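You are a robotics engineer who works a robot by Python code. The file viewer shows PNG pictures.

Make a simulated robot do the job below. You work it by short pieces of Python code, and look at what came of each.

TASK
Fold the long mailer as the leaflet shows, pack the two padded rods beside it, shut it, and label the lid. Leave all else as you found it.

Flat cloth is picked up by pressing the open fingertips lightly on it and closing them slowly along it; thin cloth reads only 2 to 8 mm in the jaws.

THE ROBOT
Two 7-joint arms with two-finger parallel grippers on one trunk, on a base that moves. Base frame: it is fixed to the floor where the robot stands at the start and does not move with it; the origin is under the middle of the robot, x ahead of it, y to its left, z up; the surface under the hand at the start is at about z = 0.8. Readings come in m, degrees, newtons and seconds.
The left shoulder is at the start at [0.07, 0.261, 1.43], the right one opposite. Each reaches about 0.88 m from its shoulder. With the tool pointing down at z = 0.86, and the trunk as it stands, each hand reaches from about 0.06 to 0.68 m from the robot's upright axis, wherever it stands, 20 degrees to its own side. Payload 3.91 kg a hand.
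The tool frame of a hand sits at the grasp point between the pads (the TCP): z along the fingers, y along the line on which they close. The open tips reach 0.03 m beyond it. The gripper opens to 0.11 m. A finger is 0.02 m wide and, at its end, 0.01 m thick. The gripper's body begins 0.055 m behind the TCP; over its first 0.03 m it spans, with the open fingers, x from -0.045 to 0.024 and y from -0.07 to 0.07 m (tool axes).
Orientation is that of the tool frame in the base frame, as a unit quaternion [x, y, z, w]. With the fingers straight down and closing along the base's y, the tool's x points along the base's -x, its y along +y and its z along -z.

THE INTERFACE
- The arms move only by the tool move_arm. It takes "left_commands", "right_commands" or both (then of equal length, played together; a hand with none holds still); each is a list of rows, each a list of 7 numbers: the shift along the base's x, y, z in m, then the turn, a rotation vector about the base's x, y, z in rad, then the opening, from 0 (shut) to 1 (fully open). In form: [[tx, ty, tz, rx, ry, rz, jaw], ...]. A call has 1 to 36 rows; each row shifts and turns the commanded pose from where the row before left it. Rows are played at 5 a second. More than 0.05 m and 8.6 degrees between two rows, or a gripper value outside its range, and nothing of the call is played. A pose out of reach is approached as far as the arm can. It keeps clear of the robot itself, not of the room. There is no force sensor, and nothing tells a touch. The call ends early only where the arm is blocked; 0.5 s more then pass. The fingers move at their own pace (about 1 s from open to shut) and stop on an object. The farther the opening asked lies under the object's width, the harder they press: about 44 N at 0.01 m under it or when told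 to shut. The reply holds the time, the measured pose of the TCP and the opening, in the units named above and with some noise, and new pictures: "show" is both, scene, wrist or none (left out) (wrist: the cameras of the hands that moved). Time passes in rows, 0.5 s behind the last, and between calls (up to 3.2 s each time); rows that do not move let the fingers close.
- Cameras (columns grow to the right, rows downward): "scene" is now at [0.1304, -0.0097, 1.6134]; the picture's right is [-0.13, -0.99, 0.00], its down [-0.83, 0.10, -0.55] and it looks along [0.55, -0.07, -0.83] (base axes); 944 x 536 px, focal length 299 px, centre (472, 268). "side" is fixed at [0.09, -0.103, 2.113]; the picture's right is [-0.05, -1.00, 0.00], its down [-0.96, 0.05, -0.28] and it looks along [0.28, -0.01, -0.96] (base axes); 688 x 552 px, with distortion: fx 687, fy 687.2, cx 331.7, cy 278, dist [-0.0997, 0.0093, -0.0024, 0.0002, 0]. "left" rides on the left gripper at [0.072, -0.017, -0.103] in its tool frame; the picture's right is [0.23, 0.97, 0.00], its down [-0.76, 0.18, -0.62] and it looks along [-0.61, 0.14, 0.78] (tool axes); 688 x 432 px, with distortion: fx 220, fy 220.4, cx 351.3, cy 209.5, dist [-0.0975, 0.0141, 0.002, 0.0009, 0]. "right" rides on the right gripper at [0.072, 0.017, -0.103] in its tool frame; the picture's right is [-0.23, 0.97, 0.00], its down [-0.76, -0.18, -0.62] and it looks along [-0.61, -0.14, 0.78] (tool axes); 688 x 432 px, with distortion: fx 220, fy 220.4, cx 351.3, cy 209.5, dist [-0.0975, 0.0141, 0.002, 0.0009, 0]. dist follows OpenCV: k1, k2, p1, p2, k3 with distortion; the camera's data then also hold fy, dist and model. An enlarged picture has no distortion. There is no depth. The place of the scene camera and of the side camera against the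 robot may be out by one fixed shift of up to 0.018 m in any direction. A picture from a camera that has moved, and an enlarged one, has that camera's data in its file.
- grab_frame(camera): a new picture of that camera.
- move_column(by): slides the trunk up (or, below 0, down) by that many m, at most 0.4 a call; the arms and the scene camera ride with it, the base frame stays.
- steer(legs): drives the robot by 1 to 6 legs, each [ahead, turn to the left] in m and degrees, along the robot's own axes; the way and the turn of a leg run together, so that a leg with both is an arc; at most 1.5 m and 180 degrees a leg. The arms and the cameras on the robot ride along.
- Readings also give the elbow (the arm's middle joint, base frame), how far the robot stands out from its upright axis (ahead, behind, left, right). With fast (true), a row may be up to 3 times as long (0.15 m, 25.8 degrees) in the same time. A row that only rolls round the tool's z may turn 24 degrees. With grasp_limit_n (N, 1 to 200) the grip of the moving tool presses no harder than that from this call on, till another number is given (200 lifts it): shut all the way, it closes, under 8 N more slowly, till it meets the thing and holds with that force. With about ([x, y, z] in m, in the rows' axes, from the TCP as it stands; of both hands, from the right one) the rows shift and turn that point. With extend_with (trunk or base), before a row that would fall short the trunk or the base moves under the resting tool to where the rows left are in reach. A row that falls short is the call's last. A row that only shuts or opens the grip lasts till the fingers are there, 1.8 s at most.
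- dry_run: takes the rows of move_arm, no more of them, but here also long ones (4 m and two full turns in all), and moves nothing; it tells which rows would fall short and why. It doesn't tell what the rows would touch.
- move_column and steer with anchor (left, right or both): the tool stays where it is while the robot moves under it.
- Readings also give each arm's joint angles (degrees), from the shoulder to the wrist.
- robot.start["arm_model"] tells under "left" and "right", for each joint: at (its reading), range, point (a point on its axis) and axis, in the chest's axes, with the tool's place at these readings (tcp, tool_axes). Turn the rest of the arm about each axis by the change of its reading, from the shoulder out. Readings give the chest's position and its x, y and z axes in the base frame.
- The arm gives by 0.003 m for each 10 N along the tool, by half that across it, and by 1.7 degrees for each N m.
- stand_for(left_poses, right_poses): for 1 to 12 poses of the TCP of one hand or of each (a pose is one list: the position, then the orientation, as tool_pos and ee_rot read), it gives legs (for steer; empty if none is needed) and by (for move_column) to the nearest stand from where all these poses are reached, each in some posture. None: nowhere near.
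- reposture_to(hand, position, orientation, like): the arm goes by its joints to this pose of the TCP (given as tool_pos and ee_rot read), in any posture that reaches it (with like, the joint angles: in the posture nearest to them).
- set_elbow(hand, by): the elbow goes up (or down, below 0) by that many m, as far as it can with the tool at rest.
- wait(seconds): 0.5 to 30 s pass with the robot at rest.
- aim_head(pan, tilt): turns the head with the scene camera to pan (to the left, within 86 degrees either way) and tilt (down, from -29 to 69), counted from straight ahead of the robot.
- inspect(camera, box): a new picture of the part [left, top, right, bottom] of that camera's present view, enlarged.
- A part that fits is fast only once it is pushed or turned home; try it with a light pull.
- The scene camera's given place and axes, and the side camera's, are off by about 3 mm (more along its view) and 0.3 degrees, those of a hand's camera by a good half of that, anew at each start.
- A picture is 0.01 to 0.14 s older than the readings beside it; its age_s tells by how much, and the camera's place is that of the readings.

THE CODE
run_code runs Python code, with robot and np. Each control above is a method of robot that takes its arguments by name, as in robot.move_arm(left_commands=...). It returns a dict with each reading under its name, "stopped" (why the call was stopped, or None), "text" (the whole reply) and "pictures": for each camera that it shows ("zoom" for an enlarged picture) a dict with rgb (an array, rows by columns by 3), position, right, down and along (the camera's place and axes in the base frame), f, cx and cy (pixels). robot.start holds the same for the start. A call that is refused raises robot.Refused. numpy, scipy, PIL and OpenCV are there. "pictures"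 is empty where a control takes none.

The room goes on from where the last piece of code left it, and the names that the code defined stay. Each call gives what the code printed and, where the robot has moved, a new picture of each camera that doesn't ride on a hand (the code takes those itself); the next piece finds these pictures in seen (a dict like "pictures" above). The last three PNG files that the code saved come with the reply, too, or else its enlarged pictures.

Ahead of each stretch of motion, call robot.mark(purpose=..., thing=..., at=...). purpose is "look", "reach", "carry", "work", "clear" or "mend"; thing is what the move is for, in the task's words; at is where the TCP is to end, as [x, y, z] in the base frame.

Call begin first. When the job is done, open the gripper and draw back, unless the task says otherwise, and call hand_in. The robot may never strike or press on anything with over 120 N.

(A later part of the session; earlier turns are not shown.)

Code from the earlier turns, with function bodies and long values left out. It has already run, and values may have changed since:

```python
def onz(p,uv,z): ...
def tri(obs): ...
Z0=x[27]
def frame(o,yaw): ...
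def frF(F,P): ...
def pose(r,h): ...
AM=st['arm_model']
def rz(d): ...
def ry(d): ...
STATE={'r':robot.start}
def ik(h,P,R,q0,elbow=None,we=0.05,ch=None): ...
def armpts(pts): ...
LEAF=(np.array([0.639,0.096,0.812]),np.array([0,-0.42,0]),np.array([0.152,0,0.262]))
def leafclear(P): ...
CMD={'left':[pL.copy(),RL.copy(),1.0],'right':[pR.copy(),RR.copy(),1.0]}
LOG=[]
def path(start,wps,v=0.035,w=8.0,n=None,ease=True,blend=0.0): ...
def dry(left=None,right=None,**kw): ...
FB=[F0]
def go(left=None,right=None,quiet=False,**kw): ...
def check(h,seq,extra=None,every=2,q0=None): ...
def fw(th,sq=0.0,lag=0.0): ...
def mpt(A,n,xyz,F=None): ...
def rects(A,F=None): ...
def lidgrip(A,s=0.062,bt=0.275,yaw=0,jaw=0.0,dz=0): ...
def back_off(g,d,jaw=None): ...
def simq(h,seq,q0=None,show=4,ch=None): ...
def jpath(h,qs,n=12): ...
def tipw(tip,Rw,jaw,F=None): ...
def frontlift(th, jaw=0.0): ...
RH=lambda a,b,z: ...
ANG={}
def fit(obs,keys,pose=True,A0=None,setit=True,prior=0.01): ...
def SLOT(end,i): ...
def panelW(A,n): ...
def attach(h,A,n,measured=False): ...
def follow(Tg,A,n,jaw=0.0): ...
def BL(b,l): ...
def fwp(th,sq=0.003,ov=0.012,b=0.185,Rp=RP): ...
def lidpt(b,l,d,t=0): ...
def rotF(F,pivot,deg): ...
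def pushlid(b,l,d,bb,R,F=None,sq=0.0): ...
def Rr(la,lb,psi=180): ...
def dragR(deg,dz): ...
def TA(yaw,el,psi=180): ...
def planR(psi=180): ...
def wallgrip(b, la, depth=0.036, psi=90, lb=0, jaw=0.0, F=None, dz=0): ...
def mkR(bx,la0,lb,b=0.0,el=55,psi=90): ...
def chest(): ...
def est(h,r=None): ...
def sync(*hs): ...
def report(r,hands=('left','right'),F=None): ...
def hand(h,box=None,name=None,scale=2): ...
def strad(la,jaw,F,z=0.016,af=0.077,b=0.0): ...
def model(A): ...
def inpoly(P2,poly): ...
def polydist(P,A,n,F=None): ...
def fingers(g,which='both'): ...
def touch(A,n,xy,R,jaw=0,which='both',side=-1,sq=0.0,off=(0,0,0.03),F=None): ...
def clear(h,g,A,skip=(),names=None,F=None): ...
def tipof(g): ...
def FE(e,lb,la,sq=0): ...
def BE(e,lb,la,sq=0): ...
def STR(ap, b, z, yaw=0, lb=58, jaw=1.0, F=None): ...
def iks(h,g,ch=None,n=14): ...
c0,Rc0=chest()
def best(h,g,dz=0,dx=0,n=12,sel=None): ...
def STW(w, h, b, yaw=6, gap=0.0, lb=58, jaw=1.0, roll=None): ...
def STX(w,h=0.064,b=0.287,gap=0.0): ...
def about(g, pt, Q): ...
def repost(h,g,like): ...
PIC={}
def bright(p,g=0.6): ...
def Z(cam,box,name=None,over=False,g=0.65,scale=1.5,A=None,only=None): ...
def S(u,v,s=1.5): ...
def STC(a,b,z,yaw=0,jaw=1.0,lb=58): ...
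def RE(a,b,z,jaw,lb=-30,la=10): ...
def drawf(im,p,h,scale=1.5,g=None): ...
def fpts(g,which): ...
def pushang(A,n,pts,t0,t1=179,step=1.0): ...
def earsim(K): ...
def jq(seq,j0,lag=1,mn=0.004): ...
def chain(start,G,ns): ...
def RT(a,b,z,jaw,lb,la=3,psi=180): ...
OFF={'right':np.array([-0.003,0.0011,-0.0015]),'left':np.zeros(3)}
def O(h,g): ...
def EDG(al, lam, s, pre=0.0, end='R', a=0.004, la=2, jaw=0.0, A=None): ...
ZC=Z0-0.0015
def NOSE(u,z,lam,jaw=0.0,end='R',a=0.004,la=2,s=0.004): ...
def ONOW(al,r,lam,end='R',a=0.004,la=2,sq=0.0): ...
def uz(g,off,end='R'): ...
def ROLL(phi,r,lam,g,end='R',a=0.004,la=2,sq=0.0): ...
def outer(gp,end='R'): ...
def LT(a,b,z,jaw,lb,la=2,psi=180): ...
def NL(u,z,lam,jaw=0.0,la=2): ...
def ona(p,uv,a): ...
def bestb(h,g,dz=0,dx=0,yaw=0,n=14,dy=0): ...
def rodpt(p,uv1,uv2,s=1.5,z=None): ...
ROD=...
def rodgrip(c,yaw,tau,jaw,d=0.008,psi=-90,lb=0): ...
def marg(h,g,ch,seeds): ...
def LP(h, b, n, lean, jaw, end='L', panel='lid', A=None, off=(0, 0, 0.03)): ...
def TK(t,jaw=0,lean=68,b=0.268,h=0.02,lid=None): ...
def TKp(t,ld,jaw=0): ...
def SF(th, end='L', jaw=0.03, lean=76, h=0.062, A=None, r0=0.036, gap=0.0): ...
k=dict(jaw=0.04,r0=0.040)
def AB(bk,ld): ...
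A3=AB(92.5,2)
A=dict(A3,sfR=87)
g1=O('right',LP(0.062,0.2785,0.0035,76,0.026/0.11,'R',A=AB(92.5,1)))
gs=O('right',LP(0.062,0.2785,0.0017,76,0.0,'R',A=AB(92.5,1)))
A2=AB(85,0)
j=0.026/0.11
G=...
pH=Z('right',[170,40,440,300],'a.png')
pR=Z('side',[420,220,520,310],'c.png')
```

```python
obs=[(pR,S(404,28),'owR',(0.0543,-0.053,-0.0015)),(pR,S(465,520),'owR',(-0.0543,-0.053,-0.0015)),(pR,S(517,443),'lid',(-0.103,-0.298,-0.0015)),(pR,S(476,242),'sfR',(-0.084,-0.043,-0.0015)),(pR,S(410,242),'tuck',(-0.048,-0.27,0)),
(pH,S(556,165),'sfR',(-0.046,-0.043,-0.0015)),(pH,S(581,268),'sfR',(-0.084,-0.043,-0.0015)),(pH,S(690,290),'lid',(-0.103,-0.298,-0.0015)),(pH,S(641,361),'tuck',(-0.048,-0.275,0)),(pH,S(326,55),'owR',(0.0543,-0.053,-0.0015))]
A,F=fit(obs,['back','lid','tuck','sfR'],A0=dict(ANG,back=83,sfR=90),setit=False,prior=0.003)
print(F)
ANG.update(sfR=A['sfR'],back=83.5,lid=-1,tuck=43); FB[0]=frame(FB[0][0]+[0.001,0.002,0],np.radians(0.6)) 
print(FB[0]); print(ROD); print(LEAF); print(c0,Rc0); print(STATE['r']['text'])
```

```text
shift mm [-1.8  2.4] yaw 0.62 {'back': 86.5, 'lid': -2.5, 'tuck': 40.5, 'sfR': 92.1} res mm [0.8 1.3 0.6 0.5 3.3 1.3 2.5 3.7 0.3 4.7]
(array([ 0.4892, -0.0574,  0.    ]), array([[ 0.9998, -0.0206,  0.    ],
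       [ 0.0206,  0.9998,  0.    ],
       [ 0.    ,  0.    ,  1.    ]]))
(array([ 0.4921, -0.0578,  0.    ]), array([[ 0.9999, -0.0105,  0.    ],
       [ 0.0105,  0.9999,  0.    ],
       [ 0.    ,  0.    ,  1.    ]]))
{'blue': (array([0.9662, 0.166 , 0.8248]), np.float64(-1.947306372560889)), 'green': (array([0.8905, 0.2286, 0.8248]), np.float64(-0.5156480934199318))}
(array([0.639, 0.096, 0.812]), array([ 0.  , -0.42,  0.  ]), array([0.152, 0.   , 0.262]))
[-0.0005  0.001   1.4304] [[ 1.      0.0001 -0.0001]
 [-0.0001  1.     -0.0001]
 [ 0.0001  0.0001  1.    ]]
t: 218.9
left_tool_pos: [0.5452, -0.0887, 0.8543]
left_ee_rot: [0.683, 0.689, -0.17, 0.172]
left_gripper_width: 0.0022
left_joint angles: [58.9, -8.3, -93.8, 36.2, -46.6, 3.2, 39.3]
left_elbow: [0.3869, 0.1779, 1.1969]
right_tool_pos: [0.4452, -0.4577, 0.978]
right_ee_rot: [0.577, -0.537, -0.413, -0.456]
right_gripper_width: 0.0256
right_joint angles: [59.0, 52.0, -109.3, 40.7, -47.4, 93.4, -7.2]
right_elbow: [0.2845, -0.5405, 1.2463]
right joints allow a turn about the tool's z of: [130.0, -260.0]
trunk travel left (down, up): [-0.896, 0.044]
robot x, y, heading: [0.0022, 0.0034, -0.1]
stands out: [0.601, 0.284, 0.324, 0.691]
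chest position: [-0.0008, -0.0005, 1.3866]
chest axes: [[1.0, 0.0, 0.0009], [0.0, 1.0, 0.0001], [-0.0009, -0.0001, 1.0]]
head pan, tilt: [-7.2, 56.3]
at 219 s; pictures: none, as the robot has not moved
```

```python
def CH(dx,yaw,z): return (np.array([dx,0.002,z]),rz(yaw))
def boxc(a,b,z): return frF(FB[0],[a,b,Z0+z])
BY=np.degrees(np.arctan2(FB[0][1][1,0],FB[0][1][0,0]))
def rodway(name,mode,a_put,tau_p,tau_d,lb=0):
    c,y=ROD[name]; j=0.0
    g=lambda cc,yy,t:rodgrip(cc,yy,t,j,lb=lb)
    W_=[g(c,y,tau_p)]
    if mode=='top':
        W_+=[g(c+[-0.003,0,0.06],y,tau_p),g([0.875,c[1]-0.02,1.08],y,tau_p+8),g([0.82,c[1]-0.06,1.125],0,tau_p+8),g([0.72,0.08,1.125],0,10),g([0.53,-0.045,1.04],BY,tau_d)]
    else:
        W_+=[g(c+[-0.005,0.0,0.04],y,tau_p),g([0.87,0.40,0.94],0,tau_p+5),g([0.78,0.42,0.96],0,10),g([0.66,0.37,0.96],0,0),g([0.53,0.05,0.94],BY,tau_d)]
    W_+=[g(boxc(0.015,0,0.10),BY,tau_d),g(boxc(a_put,0,0.045),BY,tau_d),g(boxc(a_put,0,0.0178),BY,tau_d)]
    return W_
rg=np.array(AM['left']['range'])
def runq(seq,q0,ch,elbow=None,h='left'):
    q=np.array(q0,float); out=[]
    for P,R,j in seq:
        q,e,er,pts=ik(h,P,R,q,ch=ch,elbow=elbow); m=np.minimum(q-rg[:,0],rg[:,1]-q); out.append((q.copy(),e,er,m.min(),int(m.argmin())+1,pts))
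    return out
for dx,yaw,z in ((0.10,-40,1.30),(0.10,-40,1.386),(0.10,-30,1.30),(0.10,-50,1.34),(0.11,-35,1.34)):
    ch=CH(dx,yaw,z)
    for name,ap,td in (('green',-0.018,-12),('blue',0.02,0)):
        for mode in ('top','side'):
            W_=rodway(name,mode,ap,10,td); seq=[W_[0]]+path(W_[0],W_[1:],v=0.05,w=10)
            o=runq(seq,[81,55,-116,45,-51,11,37],ch)
            k=int(np.argmin([x[3] for x in o]))
            print((dx,yaw,z),name,mode,'n',len(seq),'maxerr',round(max(x[1] for x in o),4),'minmarg',round(o[k][3]),'j',o[k][4],'@',k,'q0',o[0][0].round(0),'qe',o[-1][0].round(0))
```

```text
(0.1, -40, 1.3) green top n 22 maxerr 0.0 minmarg 1 j 5 @ 7 q0 [  75.   67. -115.   65.  -45.    3.   43.] qe [  85.   28. -132.  121.  -44.  -16.  124.]
(0.1, -40, 1.3) green side n 23 maxerr 0.0 minmarg 4 j 5 @ 11 q0 [  75.   67. -115.   65.  -45.    3.   43.] qe [  70.   36. -107.  120.  -66.  -18.  120.]
(0.1, -40, 1.3) blue top n 21 maxerr 0.0 minmarg 1 j 5 @ 7 q0 [  73.   45. -123.   27.  -44.   26.   39.] qe [  84.   27. -130.  122.  -55.  -26.  130.]
(0.1, -40, 1.3) blue side n 24 maxerr 0.008 minmarg 1 j 3 @ 16 q0 [  73.   45. -123.   27.  -44.   26.   39.] qe [  90.   22. -140.  122.  -45.  -25.  131.]
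(0.1, -40, 1.386) green top n 22 maxerr 0.0 minmarg 1 j 5 @ 10 q0 [  61.   57. -113.   48.  -34.   10.   43.] qe [  66.   31. -119.  107.  -49.  -20.  109.]
(0.1, -40, 1.386) green side n 23 maxerr 0.0 minmarg 16 j 4 @ 16 q0 [  61.   57. -113.   48.  -34.   10.   43.] qe [  60.   34. -108.  106.  -57.  -22.  106.]
(0.1, -40, 1.386) blue top n 21 maxerr 0.2134 minmarg 1 j 4 @ 6 q0 [  57.   36. -146.   10.  -13.   41.   70.] qe [ 53.  -4. -88.   3. -83.  -7.  49.]
(0.1, -40, 1.386) blue side n 24 maxerr 0.1713 minmarg 1 j 4 @ 10 q0 [  57.   36. -146.   10.  -13.   41.   70.] qe [  61.   32. -110.  107.  -61.  -33.  111.]
(0.1, -30, 1.3) green top n 22 maxerr 0.0 minmarg 1 j 5 @ 9 q0 [  77.   50. -115.   53.  -49.    6.   40.] qe [  78.   22. -117.  112.  -58.  -11.  117.]
(0.1, -30, 1.3) green side n 23 maxerr 0.0 minmarg 4 j 5 @ 10 q0 [  77.   50. -115.   53.  -49.    6.   40.] qe [  75.   23. -111.  112.  -64.  -12.  116.]
(0.1, -30, 1.3) blue top n 21 maxerr 0.2299 minmarg 1 j 4 @ 5 q0 [  71.   26. -146.   12.  -31.   43.   56.] qe [ 56.  -8. -17.   3. -83. -83.  35.]
(0.1, -30, 1.3) blue side n 24 maxerr 0.0602 minmarg 1 j 4 @ 8 q0 [  71.   26. -146.   12.  -31.   43.   56.] qe [  77.   21. -114.  113.  -68.  -22.  121.]
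(0.1, -50, 1.34) green top n 22 maxerr 0.1389 minmarg 1 j 1 @ 18 q0 [  65.   77. -119.   66.  -31.    7.   48.] qe [-65. 146.   3. 134.  -6.  -9. 115.]
(0.1, -50, 1.34) green side n 23 maxerr 0.0 minmarg 4 j 4 @ 17 q0 [  65.   77. -119.   66.  -31.    7.   48.] qe [  58.   47. -102.  121.  -62.  -26.  116.]
(0.1, -50, 1.34) blue top n 21 maxerr 0.1305 minmarg 1 j 1 @ 16 q0 [  62.   59. -114.   34.  -38.   22.   41.] qe [-65. 146.   3. 134.  -9. -15. 114.]
(0.1, -50, 1.34) blue side n 24 maxerr 0.0115 minmarg 1 j 3 @ 17 q0 [  62.   59. -114.   34.  -38.   22.   41.] qe [  81.   33. -141.  123.  -42.  -34.  128.]
(0.11, -35, 1.34) green top n 22 maxerr 0.0 minmarg 1 j 5 @ 8 q0 [  70.   56. -114.   57.  -42.    5.   42.] qe [  73.   26. -120.  112.  -54.  -17.  116.]
(0.11, -35, 1.34) green side n 23 maxerr 0.0 minmarg 11 j 4 @ 16 q0 [  70.   56. -114.   57.  -42.    5.   42.] qe [  67.   28. -110.  111.  -62.  -19.  114.]
(0.11, -35, 1.34) blue top n 21 maxerr 0.2324 minmarg 1 j 4 @ 5 q0 [  65.   31. -146.   11.  -24.   44.   61.] qe [ 54.  -5. -41.   3. -83. -57.  40.]
(0.11, -35, 1.34) blue side n 24 maxerr 0.1079 minmarg 1 j 4 @ 9 q0 [  65.   31. -146.   11.  -24.   44.   61.] qe [  69.   26. -112.  112.  -67.  -29.  120.]
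at 219 s; pictures: none, as the robot has not moved
```

```python
seeds=[[75,60,-115,60,-45,5,42],[70,35,-110,115,-60,-20,115],[50,70,-80,80,-50,0,40]]
pts_={'Bpick':ROD['blue'][0],'Gpick':ROD['green'][0],'Bup':[0.95,0.17,0.90],'s1':[0.88,0.30,0.93],'s2':[0.85,0.42,0.95],'s3':[0.74,0.42,0.95],'s4':[0.62,0.36,0.95],'s5':[0.55,0.15,0.94],'t1':[0.88,0.18,1.05],'t2':[0.82,0.15,1.125],'t3':[0.68,0.08,1.10],'t4':[0.55,-0.02,1.0],'in':[0.51,-0.058,0.91],'put':[0.475,-0.058,0.829]}
for st in ((0.10,-40,1.30),(0.10,-45,1.33)):
    ch=CH(*st); print(st)
    for n,c in pts_.items():
        print('  %-6s'%n,[ (t,marg('left',rodgrip(c,0,t,0),ch,seeds)[0]) for t in (-20,-10,0,10,20,35,50)])
```

```text
(0.1, -40, 1.3)
  Bpick  [(-20, -1), (-10, -1), (0, -1), (10, 23), (20, 36), (35, 54), (50, 60)]
  Gpick  [(-20, -1), (-10, 1), (0, 28), (10, 32), (20, 40), (35, 58), (50, 55)]
  Bup    [(-20, -1), (-10, -1), (0, 6), (10, 28), (20, 34), (35, 42), (50, 55)]
  s1     [(-20, -1), (-10, 9), (0, 18), (10, 22), (20, 31), (35, 47), (50, 42)]
  s2     [(-20, -1), (-10, 1), (0, 10), (10, 22), (20, 41), (35, 42), (50, 40)]
  s3     [(-20, 23), (-10, 5), (0, 22), (10, 37), (20, 34), (35, 31), (50, 25)]
  s4     [(-20, 9), (-10, 20), (0, 22), (10, 16), (20, 12), (35, 8), (50, 1)]
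  s5     [(-20, 11), (-10, 4), (0, -1), (10, -1), (20, -1), (35, -1), (50, -1)]
  t1     [(-20, -1), (-10, 1), (0, 1), (10, 1), (20, 5), (35, 13), (50, 28)]
  t2     [(-20, -1), (-10, -1), (0, 1), (10, 1), (20, 1), (35, 1), (50, 1)]
  t3     [(-20, 1), (-10, 1), (0, 1), (10, 1), (20, 1), (35, -1), (50, -1)]
  t4     [(-20, 15), (-10, 10), (0, 3), (10, -1), (20, -1), (35, -1), (50, -1)]
  in     [(-20, 18), (-10, 15), (0, 11), (10, 7), (20, -1), (35, -1), (50, -1)]
  put    [(-20, 24), (-10, 20), (0, 13), (10, 7), (20, -1), (35, -1), (50, -1)]
(0.1, -45, 1.33)
  Bpick  [(-20, -1), (-10, -1), (0, -1), (10, 25), (20, 42), (35, 60), (50, 59)]
  Gpick  [(-20, -1), (-10, 6), (0, 29), (10, 36), (20, 49), (35, 60), (50, 54)]
  Bup    [(-20, -1), (-10, -1), (0, 16), (10, 31), (20, 34), (35, 50), (50, 57)]
  s1     [(-20, -1), (-10, 14), (0, 21), (10, 29), (20, 43), (35, 48), (50, 45)]
  s2     [(-20, -1), (-10, 5), (0, 17), (10, 38), (20, 43), (35, 40), (50, 29)]
  s3     [(-20, 1), (-10, 22), (0, 37), (10, 35), (20, 32), (35, 26), (50, 10)]
  s4     [(-20, 23), (-10, 31), (0, 25), (10, 19), (20, 15), (35, 9), (50, -1)]
  s5     [(-20, 13), (-10, 5), (0, -1), (10, -1), (20, -1), (35, -1), (50, -1)]
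  t1     [(-20, -1), (-10, 1), (0, 1), (10, 2), (20, 8), (35, 21), (50, 27)]
  t2     [(-20, -1), (-10, 22), (0, 18), (10, 25), (20, 26), (35, 18), (50, 10)]
  t3     [(-20, 1), (-10, 1), (0, 1), (10, 1), (20, -1), (35, -1), (50, -1)]
  t4     [(-20, 15), (-10, 7), (0, 1), (10, -1), (20, -1), (35, -1), (50, -1)]
  in     [(-20, 21), (-10, 16), (0, 10), (10, 7), (20, -1), (35, -1), (50, -1)]
  put    [(-20, 29), (-10, 24), (0, 16), (10, 8), (20, -1), (35, 1), (50, -1)]
at 219 s; pictures: none, as the robot has not moved
```

```python
p1=Z('scene',[330,330,620,480],'a.png'); p2=Z('side',[150,290,480,450],'b.png')
pts_={'Bpick':(ROD['blue'][0],11),'Gpick':(ROD['green'][0],10),'s1':([0.88,0.30,0.92],20),'s2':([0.84,0.42,0.94],20),'s3':([0.72,0.42,0.94],5),'s4':([0.665,0.33,0.94],-8),'s5':([0.655,0.15,0.93],-12),'s6':([0.60,-0.02,0.92],-15),'in':([0.51,-0.058,0.90],-14),'put1':([0.472,-0.058,0.829],-14),'in2':([0.511,-0.058,0.89],0),'put2':([0.508,-0.058,0.829],0)}
for st in ((0.10,-45,1.33),(0.09,-45,1.31),(0.08,-45,1.29),(0.08,-50,1.31),(0.07,-50,1.29),(0.09,-45,1.386)):
    ch=CH(*st); print(st,[(n,marg('left',rodgrip(c,0,t,0),ch,seeds)[0]) for n,(c,t) in pts_.items()])
```

```text
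(0.1, -45, 1.33) [('Bpick', 27), ('Gpick', 36), ('s1', 44), ('s2', 43), ('s3', 36), ('s4', 30), ('s5', 15), ('s6', 18), ('in', 19), ('put1', 25), ('in2', 13), ('put2', 19)]
(0.09, -45, 1.31) [('Bpick', 25), ('Gpick', 33), ('s1', 40), ('s2', 42), ('s3', 35), ('s4', 25), ('s5', 10), ('s6', 15), ('in', 18), ('put1', 23), ('in2', 12), ('put2', 17)]
(0.08, -45, 1.29) [('Bpick', 23), ('Gpick', 32), ('s1', 35), ('s2', 42), ('s3', 34), ('s4', 20), ('s5', 6), ('s6', 14), ('in', 17), ('put1', 21), ('in2', 10), ('put2', 16)]
(0.08, -50, 1.31) [('Bpick', 27), ('Gpick', 38), ('s1', 47), ('s2', 38), ('s3', 31), ('s4', 32), ('s5', 13), ('s6', 18), ('in', 16), ('put1', 21), ('in2', 9), ('put2', 18)]
(0.07, -50, 1.29) [('Bpick', 23), ('Gpick', 35), ('s1', 43), ('s2', 38), ('s3', 30), ('s4', 27), ('s5', 8), ('s6', 15), ('in', 15), ('put1', 19), ('in2', 8), ('put2', 16)]
(0.09, -45, 1.386) [('Bpick', -1), ('Gpick', 43), ('s1', 52), ('s2', 48), ('s3', 43), ('s4', 38), ('s5', 25), ('s6', 24), ('in', 25), ('put1', 33), ('in2', 19), ('put2', 28)]
at 219 s; pictures: a.png, b.png
```

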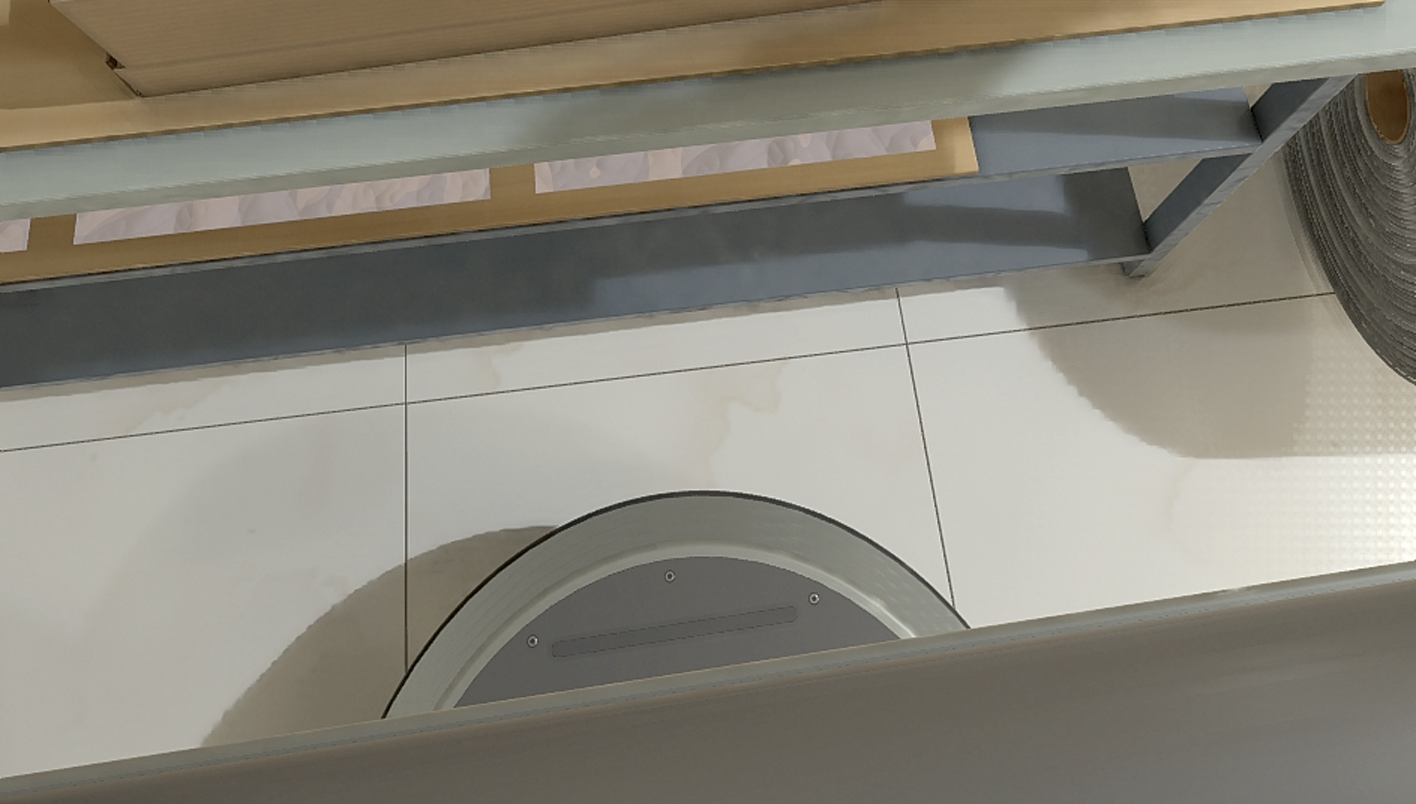

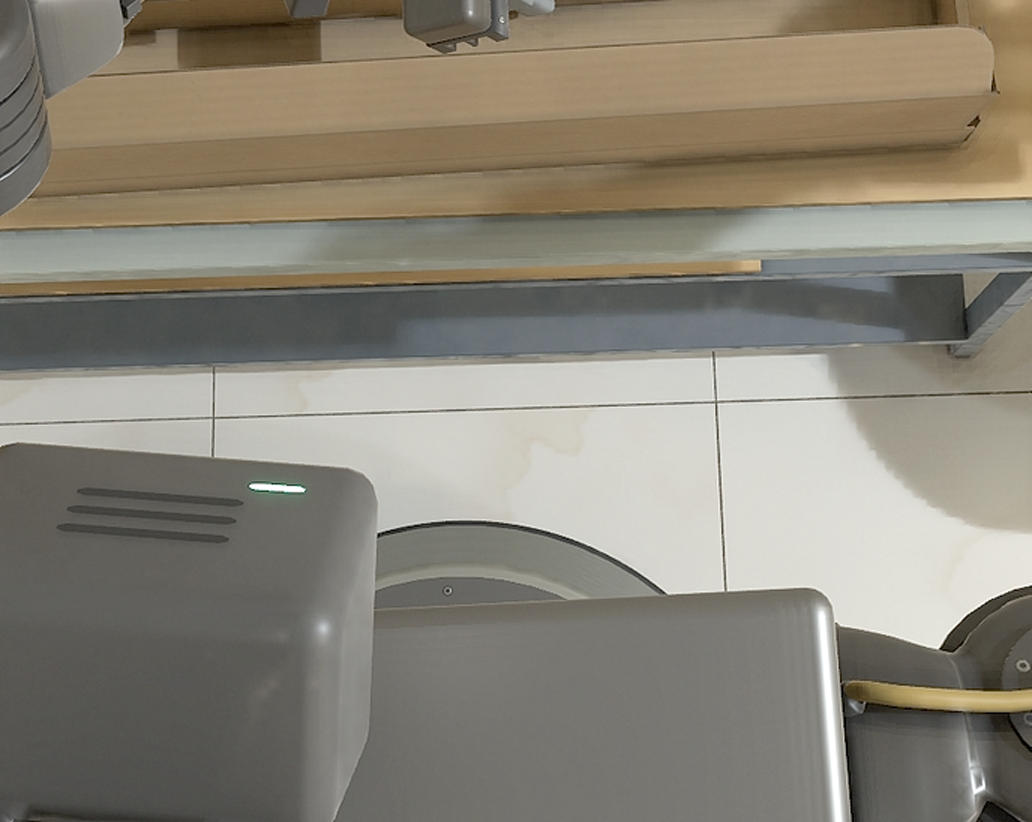

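```python
print('leg foot',onz(p1,S(1140,278),0.0),onz(p2,S(968,357),0.0))
print('low shelf corner',tri([(p1,S(1150,253)),(p2,S(968,338))]))
print('mid shelf board corner',tri([(p1,S(978,172)),(p2,S(761,272))]))
for z in (0.08,0.10,0.12,0.15): print(z,onz(p1,S(650,317),z),onz(p2,S(450,357),z))
for z in (0.05,0.1,0.15,0.2,0.25): print('base front',z,onz(p1,S(680,492),z),onz(p2,S(440,521),z))
```

```text
leg foot [ 0.4376 -0.5085  0.    ] [ 0.4382 -0.5131  0.    ]
low shelf corner (array([ 0.443 , -0.4988,  0.0825]), [0.0, 0.0])
mid shelf board corner (array([ 0.4442, -0.2687,  0.4331]), [0.0004, 0.0004])
0.08 [ 0.4465 -0.0045  0.08  ] [0.4497 0.0008 0.08  ]
0.1 [ 0.4422 -0.0046  0.1   ] [ 0.4462 -0.0002  0.1   ]
0.12 [ 0.4379 -0.0046  0.12  ] [ 0.4427 -0.0012  0.12  ]
0.15 [ 0.4315 -0.0047  0.15  ] [ 0.4374 -0.0027  0.15  ]
base front 0.05 [ 0.2969 -0.0151  0.05  ] [0.2973 0.0172 0.05  ]
base front 0.1 [ 0.2914 -0.0148  0.1   ] [0.2923 0.0143 0.1   ]
base front 0.15 [ 0.2858 -0.0146  0.15  ] [0.2873 0.0115 0.15  ]
base front 0.2 [ 0.2803 -0.0143  0.2   ] [0.2823 0.0086 0.2   ]
base front 0.25 [ 0.2748 -0.0141  0.25  ] [0.2773 0.0057 0.25  ]
at 219 s; pictures: none, as the robot has not moved
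```

```python
sub={k:pts_[k] for k in ('Bpick','s2','s4','s5','s6','in','in2','put2')}
for yaw in (-38,-44,-50):
    for z in (1.33,1.355,1.386):
        ch=CH(0.115,yaw,z); print(yaw,z,[(n,marg('left',rodgrip(c,0,t,0),ch,seeds)[0]) for n,(c,t) in sub.items()])
```

```text
-38 1.33 [('Bpick', 23), ('s2', 48), ('s4', 19), ('s5', 15), ('s6', 17), ('in', 18), ('in2', 13), ('put2', 18)]
-38 1.355 [('Bpick', 17), ('s2', 52), ('s4', 23), ('s5', 19), ('s6', 19), ('in', 20), ('in2', 13), ('put2', 20)]
-38 1.386 [('Bpick', -1), ('s2', 55), ('s4', 28), ('s5', 24), ('s6', 22), ('in', 23), ('in2', 18), ('put2', 24)]
-44 1.33 [('Bpick', 32), ('s2', 43), ('s4', 30), ('s5', 15), ('s6', 18), ('in', 18), ('in2', 13), ('put2', 18)]
-44 1.355 [('Bpick', 29), ('s2', 46), ('s4', 34), ('s5', 20), ('s6', 21), ('in', 22), ('in2', 14), ('put2', 21)]
-44 1.386 [('Bpick', 20), ('s2', 47), ('s4', 39), ('s5', 26), ('s6', 24), ('in', 25), ('in2', 17), ('put2', 26)]
-50 1.33 [('Bpick', 35), ('s2', 37), ('s4', 33), ('s5', 18), ('s6', 21), ('in', 13), ('in2', 8), ('put2', 18)]
-50 1.355 [('Bpick', 35), ('s2', 35), ('s4', 36), ('s5', 22), ('s6', 25), ('in', 17), ('in2', 12), ('put2', 22)]
-50 1.386 [('Bpick', 30), ('s2', 33), ('s4', 38), ('s5', 29), ('s6', 28), ('in', 22), ('in2', 17), ('put2', 28)]
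at 219 s; pictures: none, as the robot has not moved
```

```python
g0=CMD['left']
piv=[0.053,0,ZC]
g0u=(g0[0]+[0,0,0.002],g0[1],0.0)
gw=[about(g0u,piv,ry(t)) for t in (3,6)]
go_=(gw[-1][0]+[0,0,0.002],gw[-1][1],0.03/0.11)
l1=back_off(go_,0.05)
P1=rodgrip([0.665,0.23,0.975],-1,18,0.046/0.11)
l2=rodgrip([0.585,0.06,0.94],0,5,0.046/0.11,lb=12)
Ls=path(go_,[l1,l2,P1],v=0.04,w=8,blend=0.8)
Ls=[(g[0],g[1],0.03/0.11 if i<3 else 0.046/0.11) for i,g in enumerate(Ls)]
ex={k:v for k,v in rects(ANG).items() if k in('lid','tuck','sfL','back')}
q=check('left',Ls,ex); simq('left',Ls)
for g in Ls[:5]: print(tipof(g),clear('left',g,dict(ANG,front=84)))
P1b=(P1[0]+[0.115,0,0],P1[1],0)
for yaw in (0,-12,-24,-36,-47):
    q,e,er,pts=ik('left',P1b[0],P1b[1],q,ch=CH(0.115,yaw,1.386)); print(yaw,q.round(0),round(e,4),pts[3].round(2),leafclear(armpts(pts)).round(3))
dry(left=gw+[go_]+Ls)
```

```text
left end q [ 78.  25. -95.  70. -63. -19.  41.] elbow [0.416 0.393 1.308]
  
   0 [ 62. -12. -98.  26. -51.  16.  41.] 0.0 0.0 [0.39 0.15 1.21]
   4 [ 69.   8. -89.  62. -64.  -8.  50.] 0.0 0.0 [0.42 0.28 1.25]
   8 [ 75.  20. -93.  71. -66. -16.  47.] 0.0 0.0 [0.42 0.36 1.29]
   11 [ 78.  25. -95.  70. -63. -19.  41.] 0.0 0.0 [0.42 0.39 1.31]
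[ 0.055 -0.037  0.03 ] f+/front 12 f-/front 15 f+/table 26 f-/base 27
[ 0.059 -0.019  0.054] f-/front 13 f+/front 14 f+/table 50 f-/base 51
[0.066 0.009 0.074] f-/front 20 f+/front 27 body/tuck 56 f-/base 71
[0.075 0.043 0.089] f-/front 34 f+/front 51 body/tuck 60 f+/leaf 76
[0.084 0.076 0.104] f-/front 48 body/tuck 64 f+/front 69 f+/leaf 77
0 [ 78.  25. -95.  71. -63. -19.  41.] 0.0 [0.53 0.39 1.31] 0.188
-12 [ 76.  44. -94.  87. -64. -23.  49.] 0.0 [0.56 0.42 1.31] 0.186
-24 [ 73.  63. -94.  99. -62. -25.  55.] 0.0 [0.59 0.43 1.33] 0.185
-36 [ 70.  82. -97. 108. -55. -26.  56.] 0.0 [0.6  0.43 1.35] 0.184
-47 [  66.   98. -103.  113.  -44.  -25.   53.] 0.0 [0.61 0.41 1.39] 0.185
left n 15 max step 0.0361 4.8
every row is in reach
at 219 s; pictures: scene, side
```

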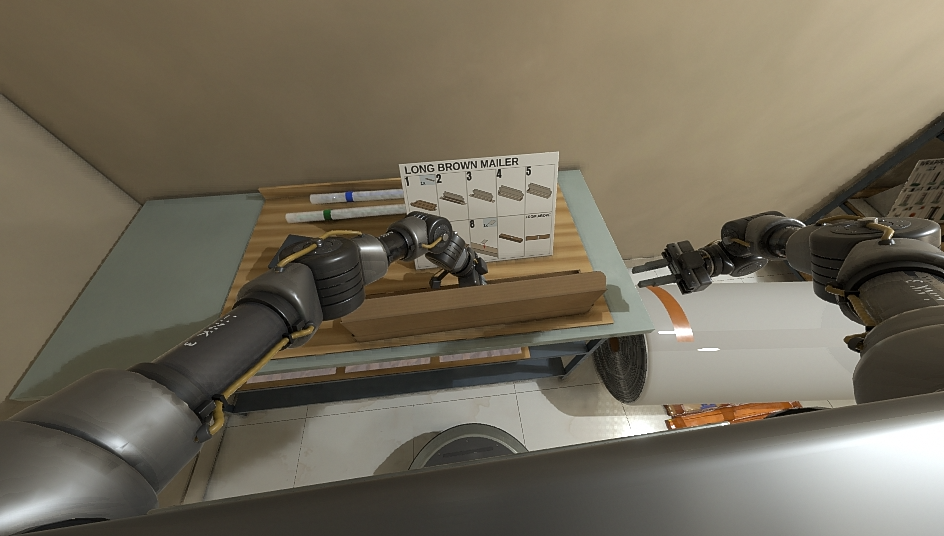

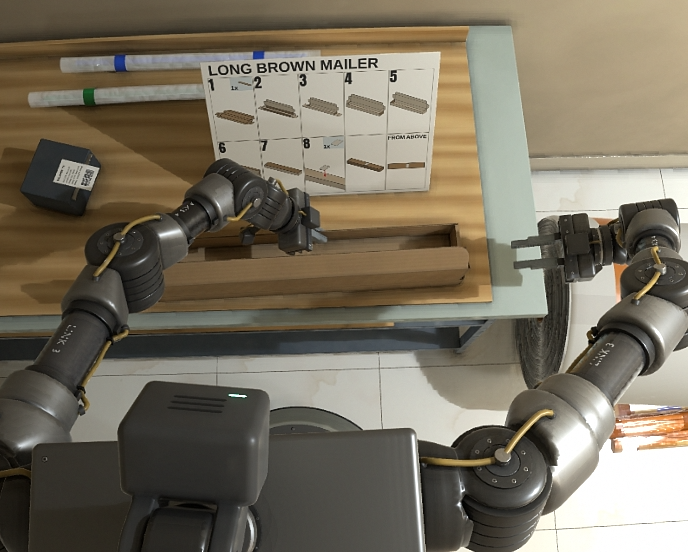

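```python
robot.mark(purpose='clear',thing="mailer's front wall",at=[float(x) for x in go_[0]])
r=go(left=gw+[go_],quiet=True)
robot.mark(purpose='reach',thing='padded rod (blue bands)',at=[float(x) for x in P1[0]])
r=go(left=Ls)
ANG['front']=84
pS=Z('side',[90,215,200,335],'b.png',over=True)
pR=Z('side',[400,200,510,320],'c.png',over=True)
pL=Z('left',[0,0,688,432],'a.png'); PIC['P1']=pL
```

```text
left tip [0.1773 0.2862 0.1539] give mm [-1.   0.3 -2.7] rot [ 0.2  0.3 -0. ] w 0.046 q [80, 25, -100, 71, -61, -17, 44] elb [0.42 0.39 1.31]
right tip [-0.0488 -0.3716  0.1597] give mm [-0.9 -0.6 -3.8] rot [ 0.   0.3 -0.2] w 0.0256 q [59, 51, -110, 40, -50, 94, -9] elb [ 0.28 -0.54  1.25]
t 223.3 chest [0.0001, 0.0, 1.3841] stopped None
at 223 s; pictures: scene, side, b.png, c.png, a.png
```

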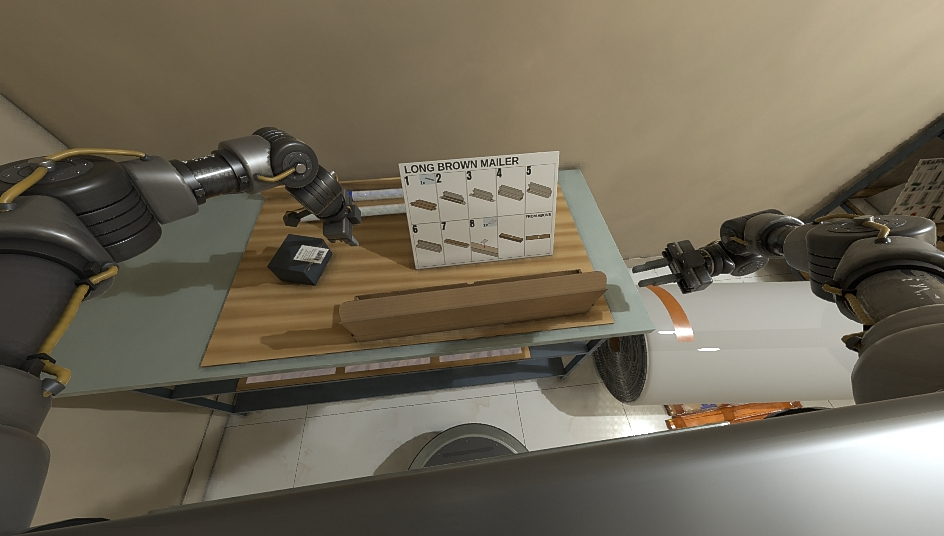

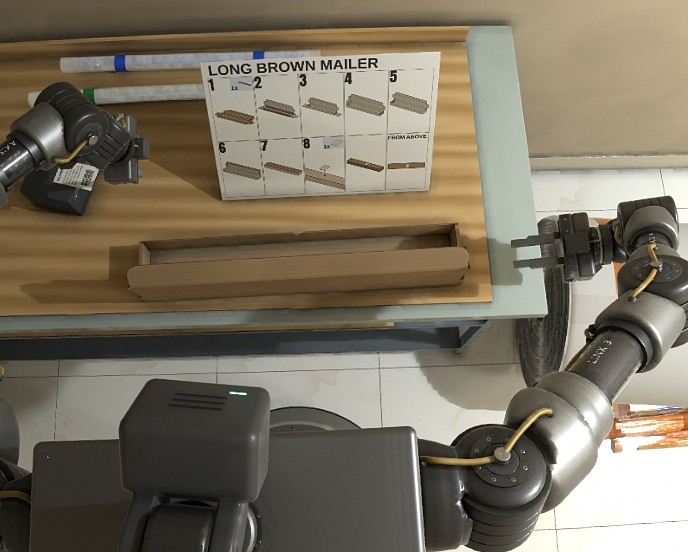

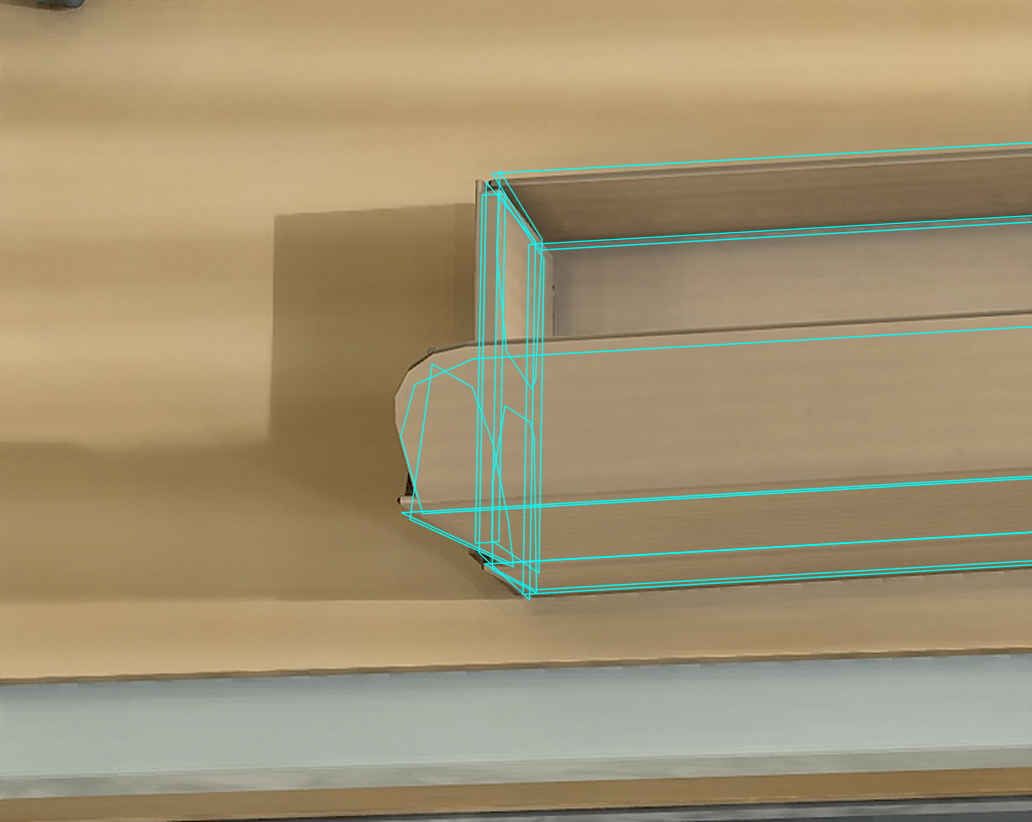

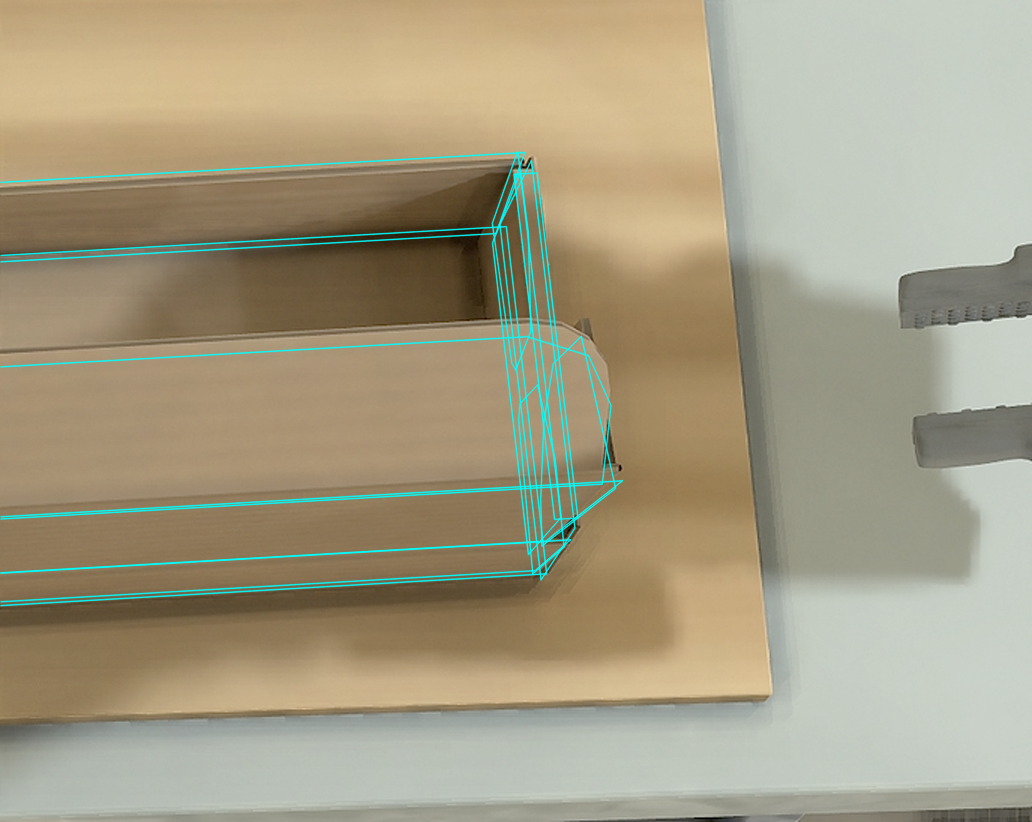

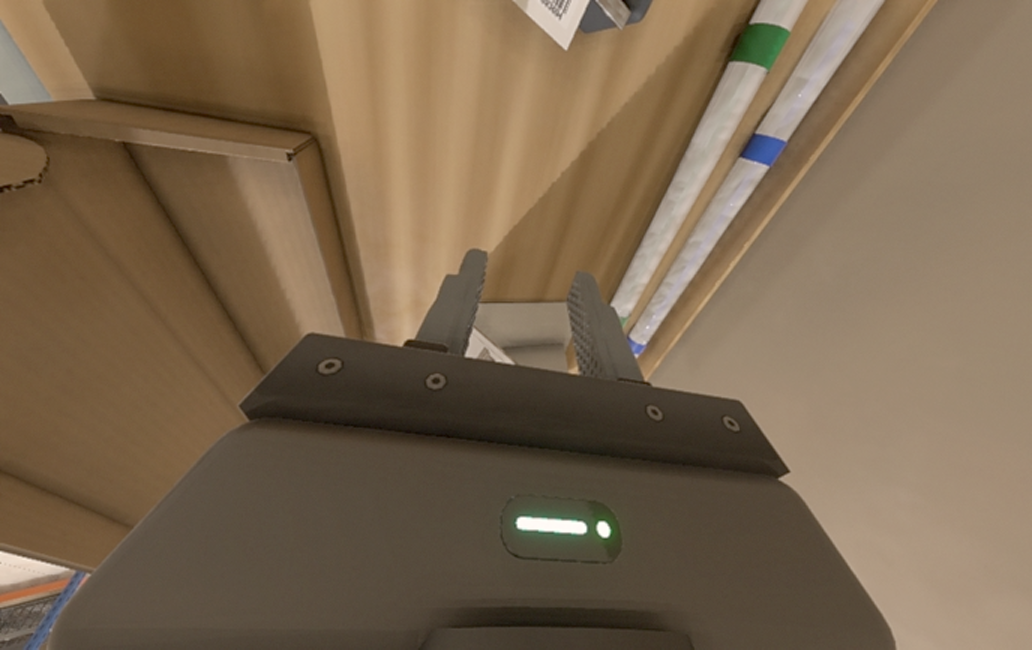

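```python
pS=Z('side',[100,225,180,315],'a.png'); pR=Z('side',[410,210,490,300],'b.png')
PIC['lab1']=Z('left',[310,0,450,60],'c.png')
PIC['labS']=Z('side',[15,130,115,220]); PIC['labC']=Z('scene',[260,225,345,295])
```

```text
at 223 s; pictures: a.png, b.png, c.png
```

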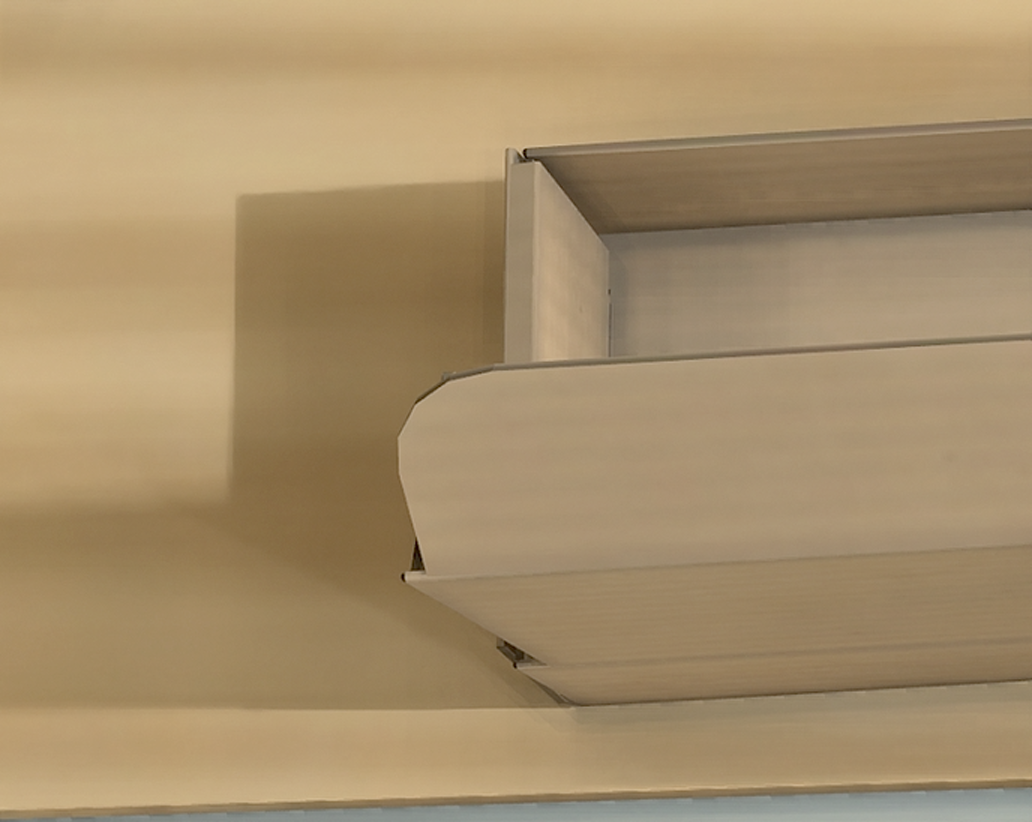

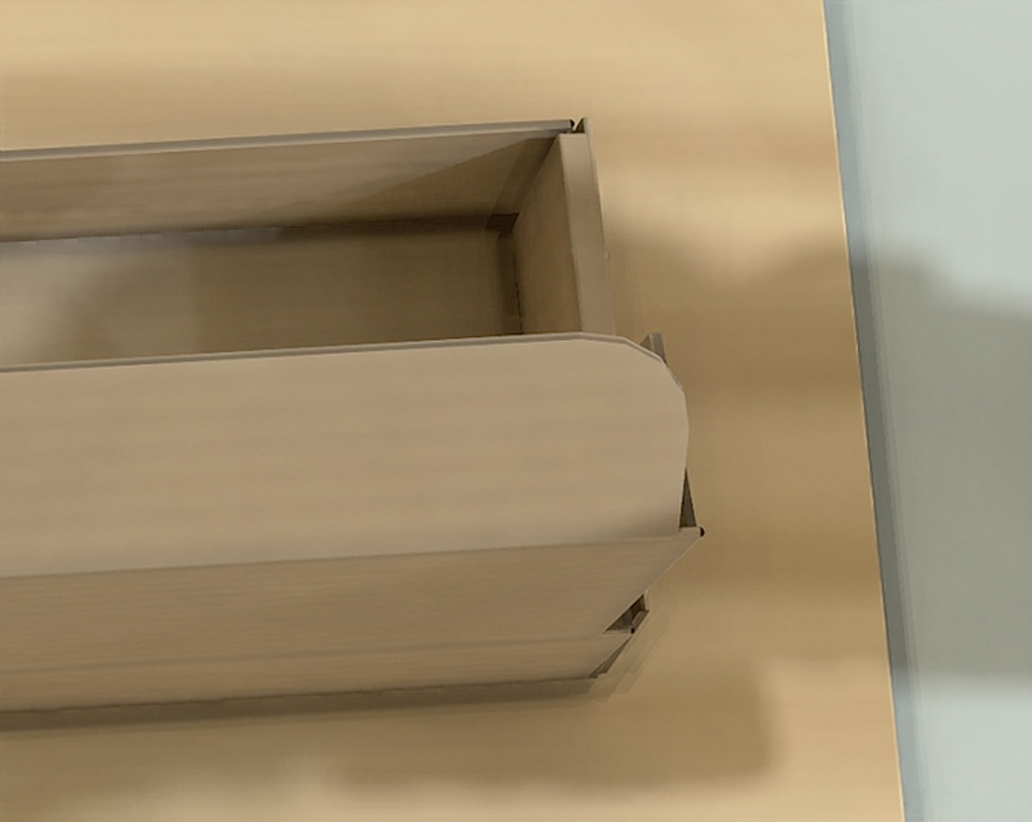

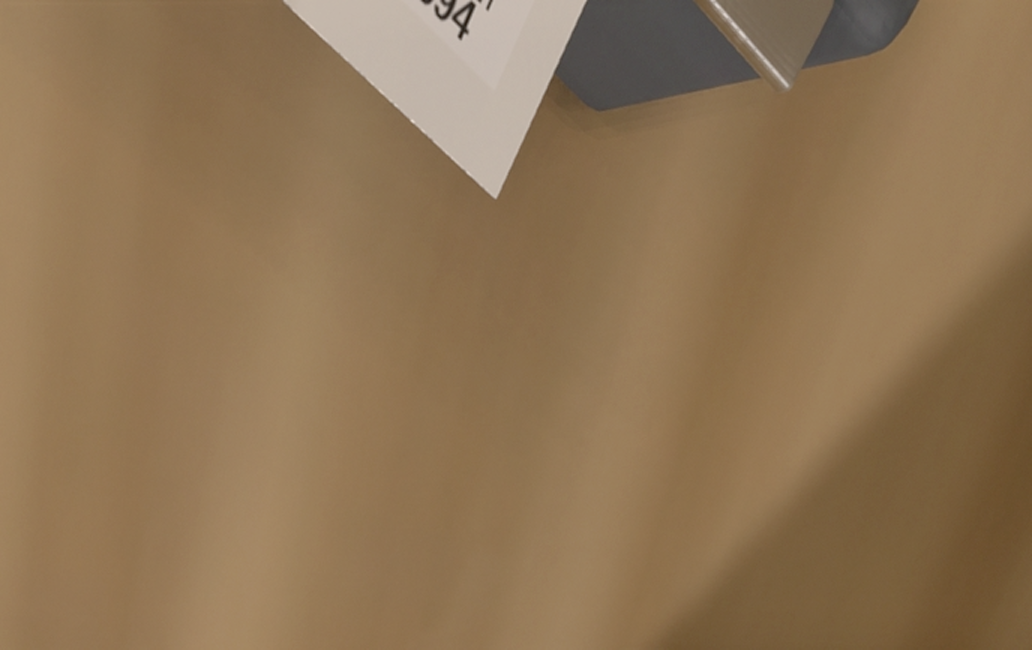

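```python
obs=[(pS,S(506,149),'owL',(0.0543,0.053,-0.0015)),(pS,S(497,648),'owL',(-0.0543,0.053,-0.0015)),(pS,S(404,581),'lid',(-0.103,0.298,-0.0015)),(pS,S(515,668),'back',(-0.053,0.305,-0.0015)),(pS,S(497,367),'tuck',(-0.048,0.27,0)),(pS,S(527,149),'front',(0.0525,0.305,-0.0015)),
(pR,S(588,118),'owR',(0.0543,-0.053,-0.0015)),(pR,S(649,610),'owR',(-0.0543,-0.053,-0.0015)),(pR,S(702,536),'lid',(-0.103,-0.298,-0.0015)),(pR,S(633,634),'back',(-0.053,-0.305,-0.0015)),(pR,S(585,335),'tuck',(-0.048,-0.27,0)),(pR,S(572,120),'front',(0.0525,-0.305,-0.0015))]
A,F=fit(obs,['front','back','lid','tuck'],A0=dict(ANG,front=90))
print(FB[0])
def resync(r):
    STATE['r']=r; LOG.append(r)
    for h in ('left','right'):
        P,R=pose(r,h); CMD[h]=[P,R,CMD[h][2]]
robot.mark(purpose='reach',thing='padded rod (blue bands)',at=[float(x) for x in P1b[0]])
r=robot.steer(legs=[[0.115,0]]); print(r['text']); resync(r)
```

```text
shift mm [0.3 0.3] yaw 0.05 {'front': 90.0, 'back': 84.8, 'lid': -0.2, 'tuck': 39.0} res mm [0.6 0.8 0.2 0.2 0.3 0.3 1.4 1.  0.2 0.3 1.8 0.3]
(array([ 0.4924, -0.0574,  0.    ]), array([[ 0.9999, -0.0113,  0.    ],
       [ 0.0113,  0.9999,  0.    ],
       [ 0.    ,  0.    ,  1.    ]]))
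t: 225.1
left_tool_pos: [0.7697, 0.2279, 0.9927]
left_ee_rot: [0.705, 0.692, 0.11, 0.11]
left_gripper_width: 0.046
left_joint angles: [80.0, 24.8, -100.1, 71.6, -60.8, -17.0, 43.7]
left_elbow: [0.5336, 0.3937, 1.3182]
right_tool_pos: [0.5575, -0.4604, 0.9779]
right_ee_rot: [0.577, -0.536, -0.413, -0.458]
right_gripper_width: 0.0256
right_joint angles: [59.4, 51.3, -110.4, 39.7, -49.3, 94.4, -9.4]
right_elbow: [0.3975, -0.5364, 1.2458]
trunk travel left (down, up): [-0.895, 0.045]
robot x, y, heading: [0.1113, 0.0017, -0.1]
stands out: [0.699, 0.284, 0.467, 0.691]
chest position: [0.1124, 0.0003, 1.385]
chest axes: [[1.0, -0.0027, -0.0003], [0.0027, 1.0, 0.0002], [0.0003, -0.0003, 1.0]]
head pan, tilt: [-7.2, 56.3]
at 225 s; pictures: scene, side
```

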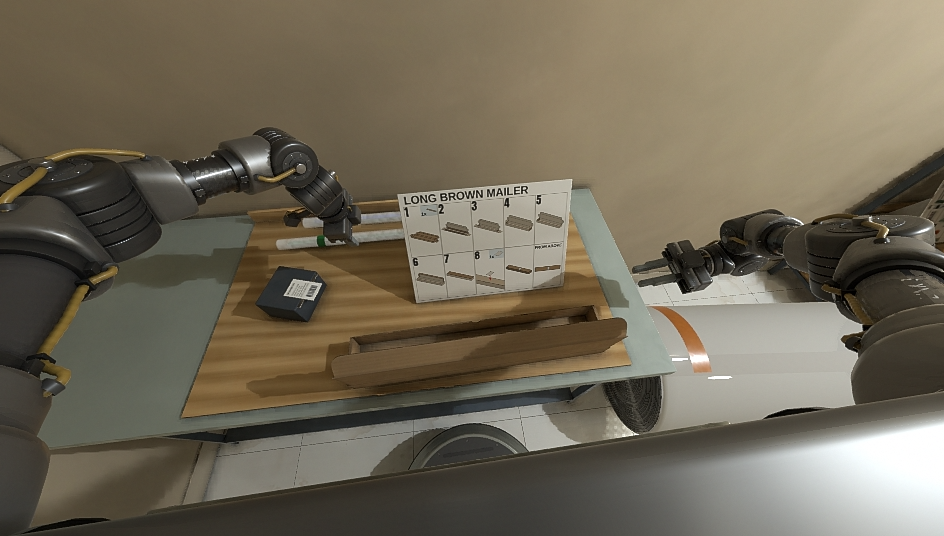

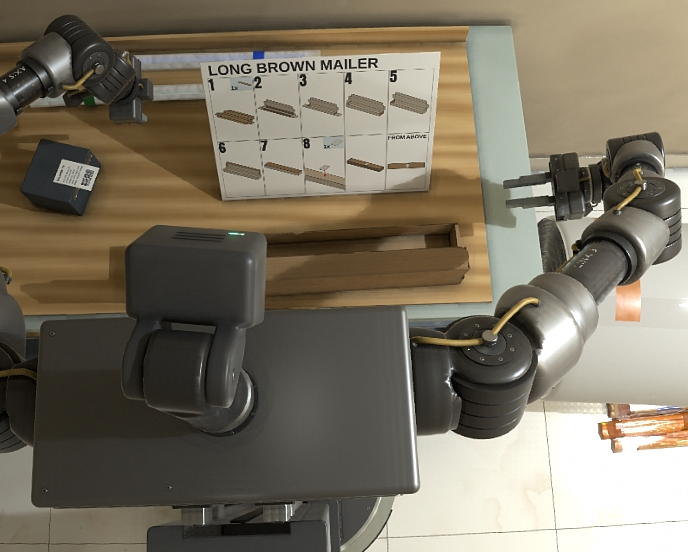

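```python
PIC['labC2']=Z('scene',[250,255,340,330],'a.png'); PIC['labS2']=Z('side',[15,130,115,220],'b.png')
robot.mark(purpose='reach',thing='padded rod (blue bands)',at=[float(x) for x in CMD['left'][0]])
r=robot.steer(legs=[[0,-47]],anchor='left'); print(r['text']); resync(r)
pL=Z('left',[0,0,688,432],'c.png')
```

```text
t: 232.4
left_tool_pos: [0.771, 0.2249, 0.9935]
left_ee_rot: [0.708, 0.689, 0.11, 0.112]
left_gripper_width: 0.046
left_joint angles: [67.6, 98.8, -104.6, 113.1, -43.6, -25.2, 53.0]
left_elbow: [0.6108, 0.404, 1.3841]
right_tool_pos: [0.076, -0.6397, 0.978]
right_ee_rot: [-0.312, 0.723, 0.196, 0.585]
right_gripper_width: 0.0256
right_joint angles: [59.6, 51.6, -110.3, 40.1, -48.8, 94.2, -8.6]
right_elbow: [-0.0881, -0.5725, 1.2426]
trunk travel left (down, up): [-0.894, 0.046]
robot x, y, heading: [0.115, -0.0006, -47.2]
stands out: [0.505, 0.284, 0.701, 0.691]
chest position: [0.1124, 0.0008, 1.3825]
chest axes: [[0.6762, -0.7368, -0.0002], [0.7368, 0.6762, 0.0], [0.0002, -0.0001, 1.0]]
head pan, tilt: [-7.3, 56.3]
at 232 s; pictures: scene, side, a.png, b.png, c.png
```

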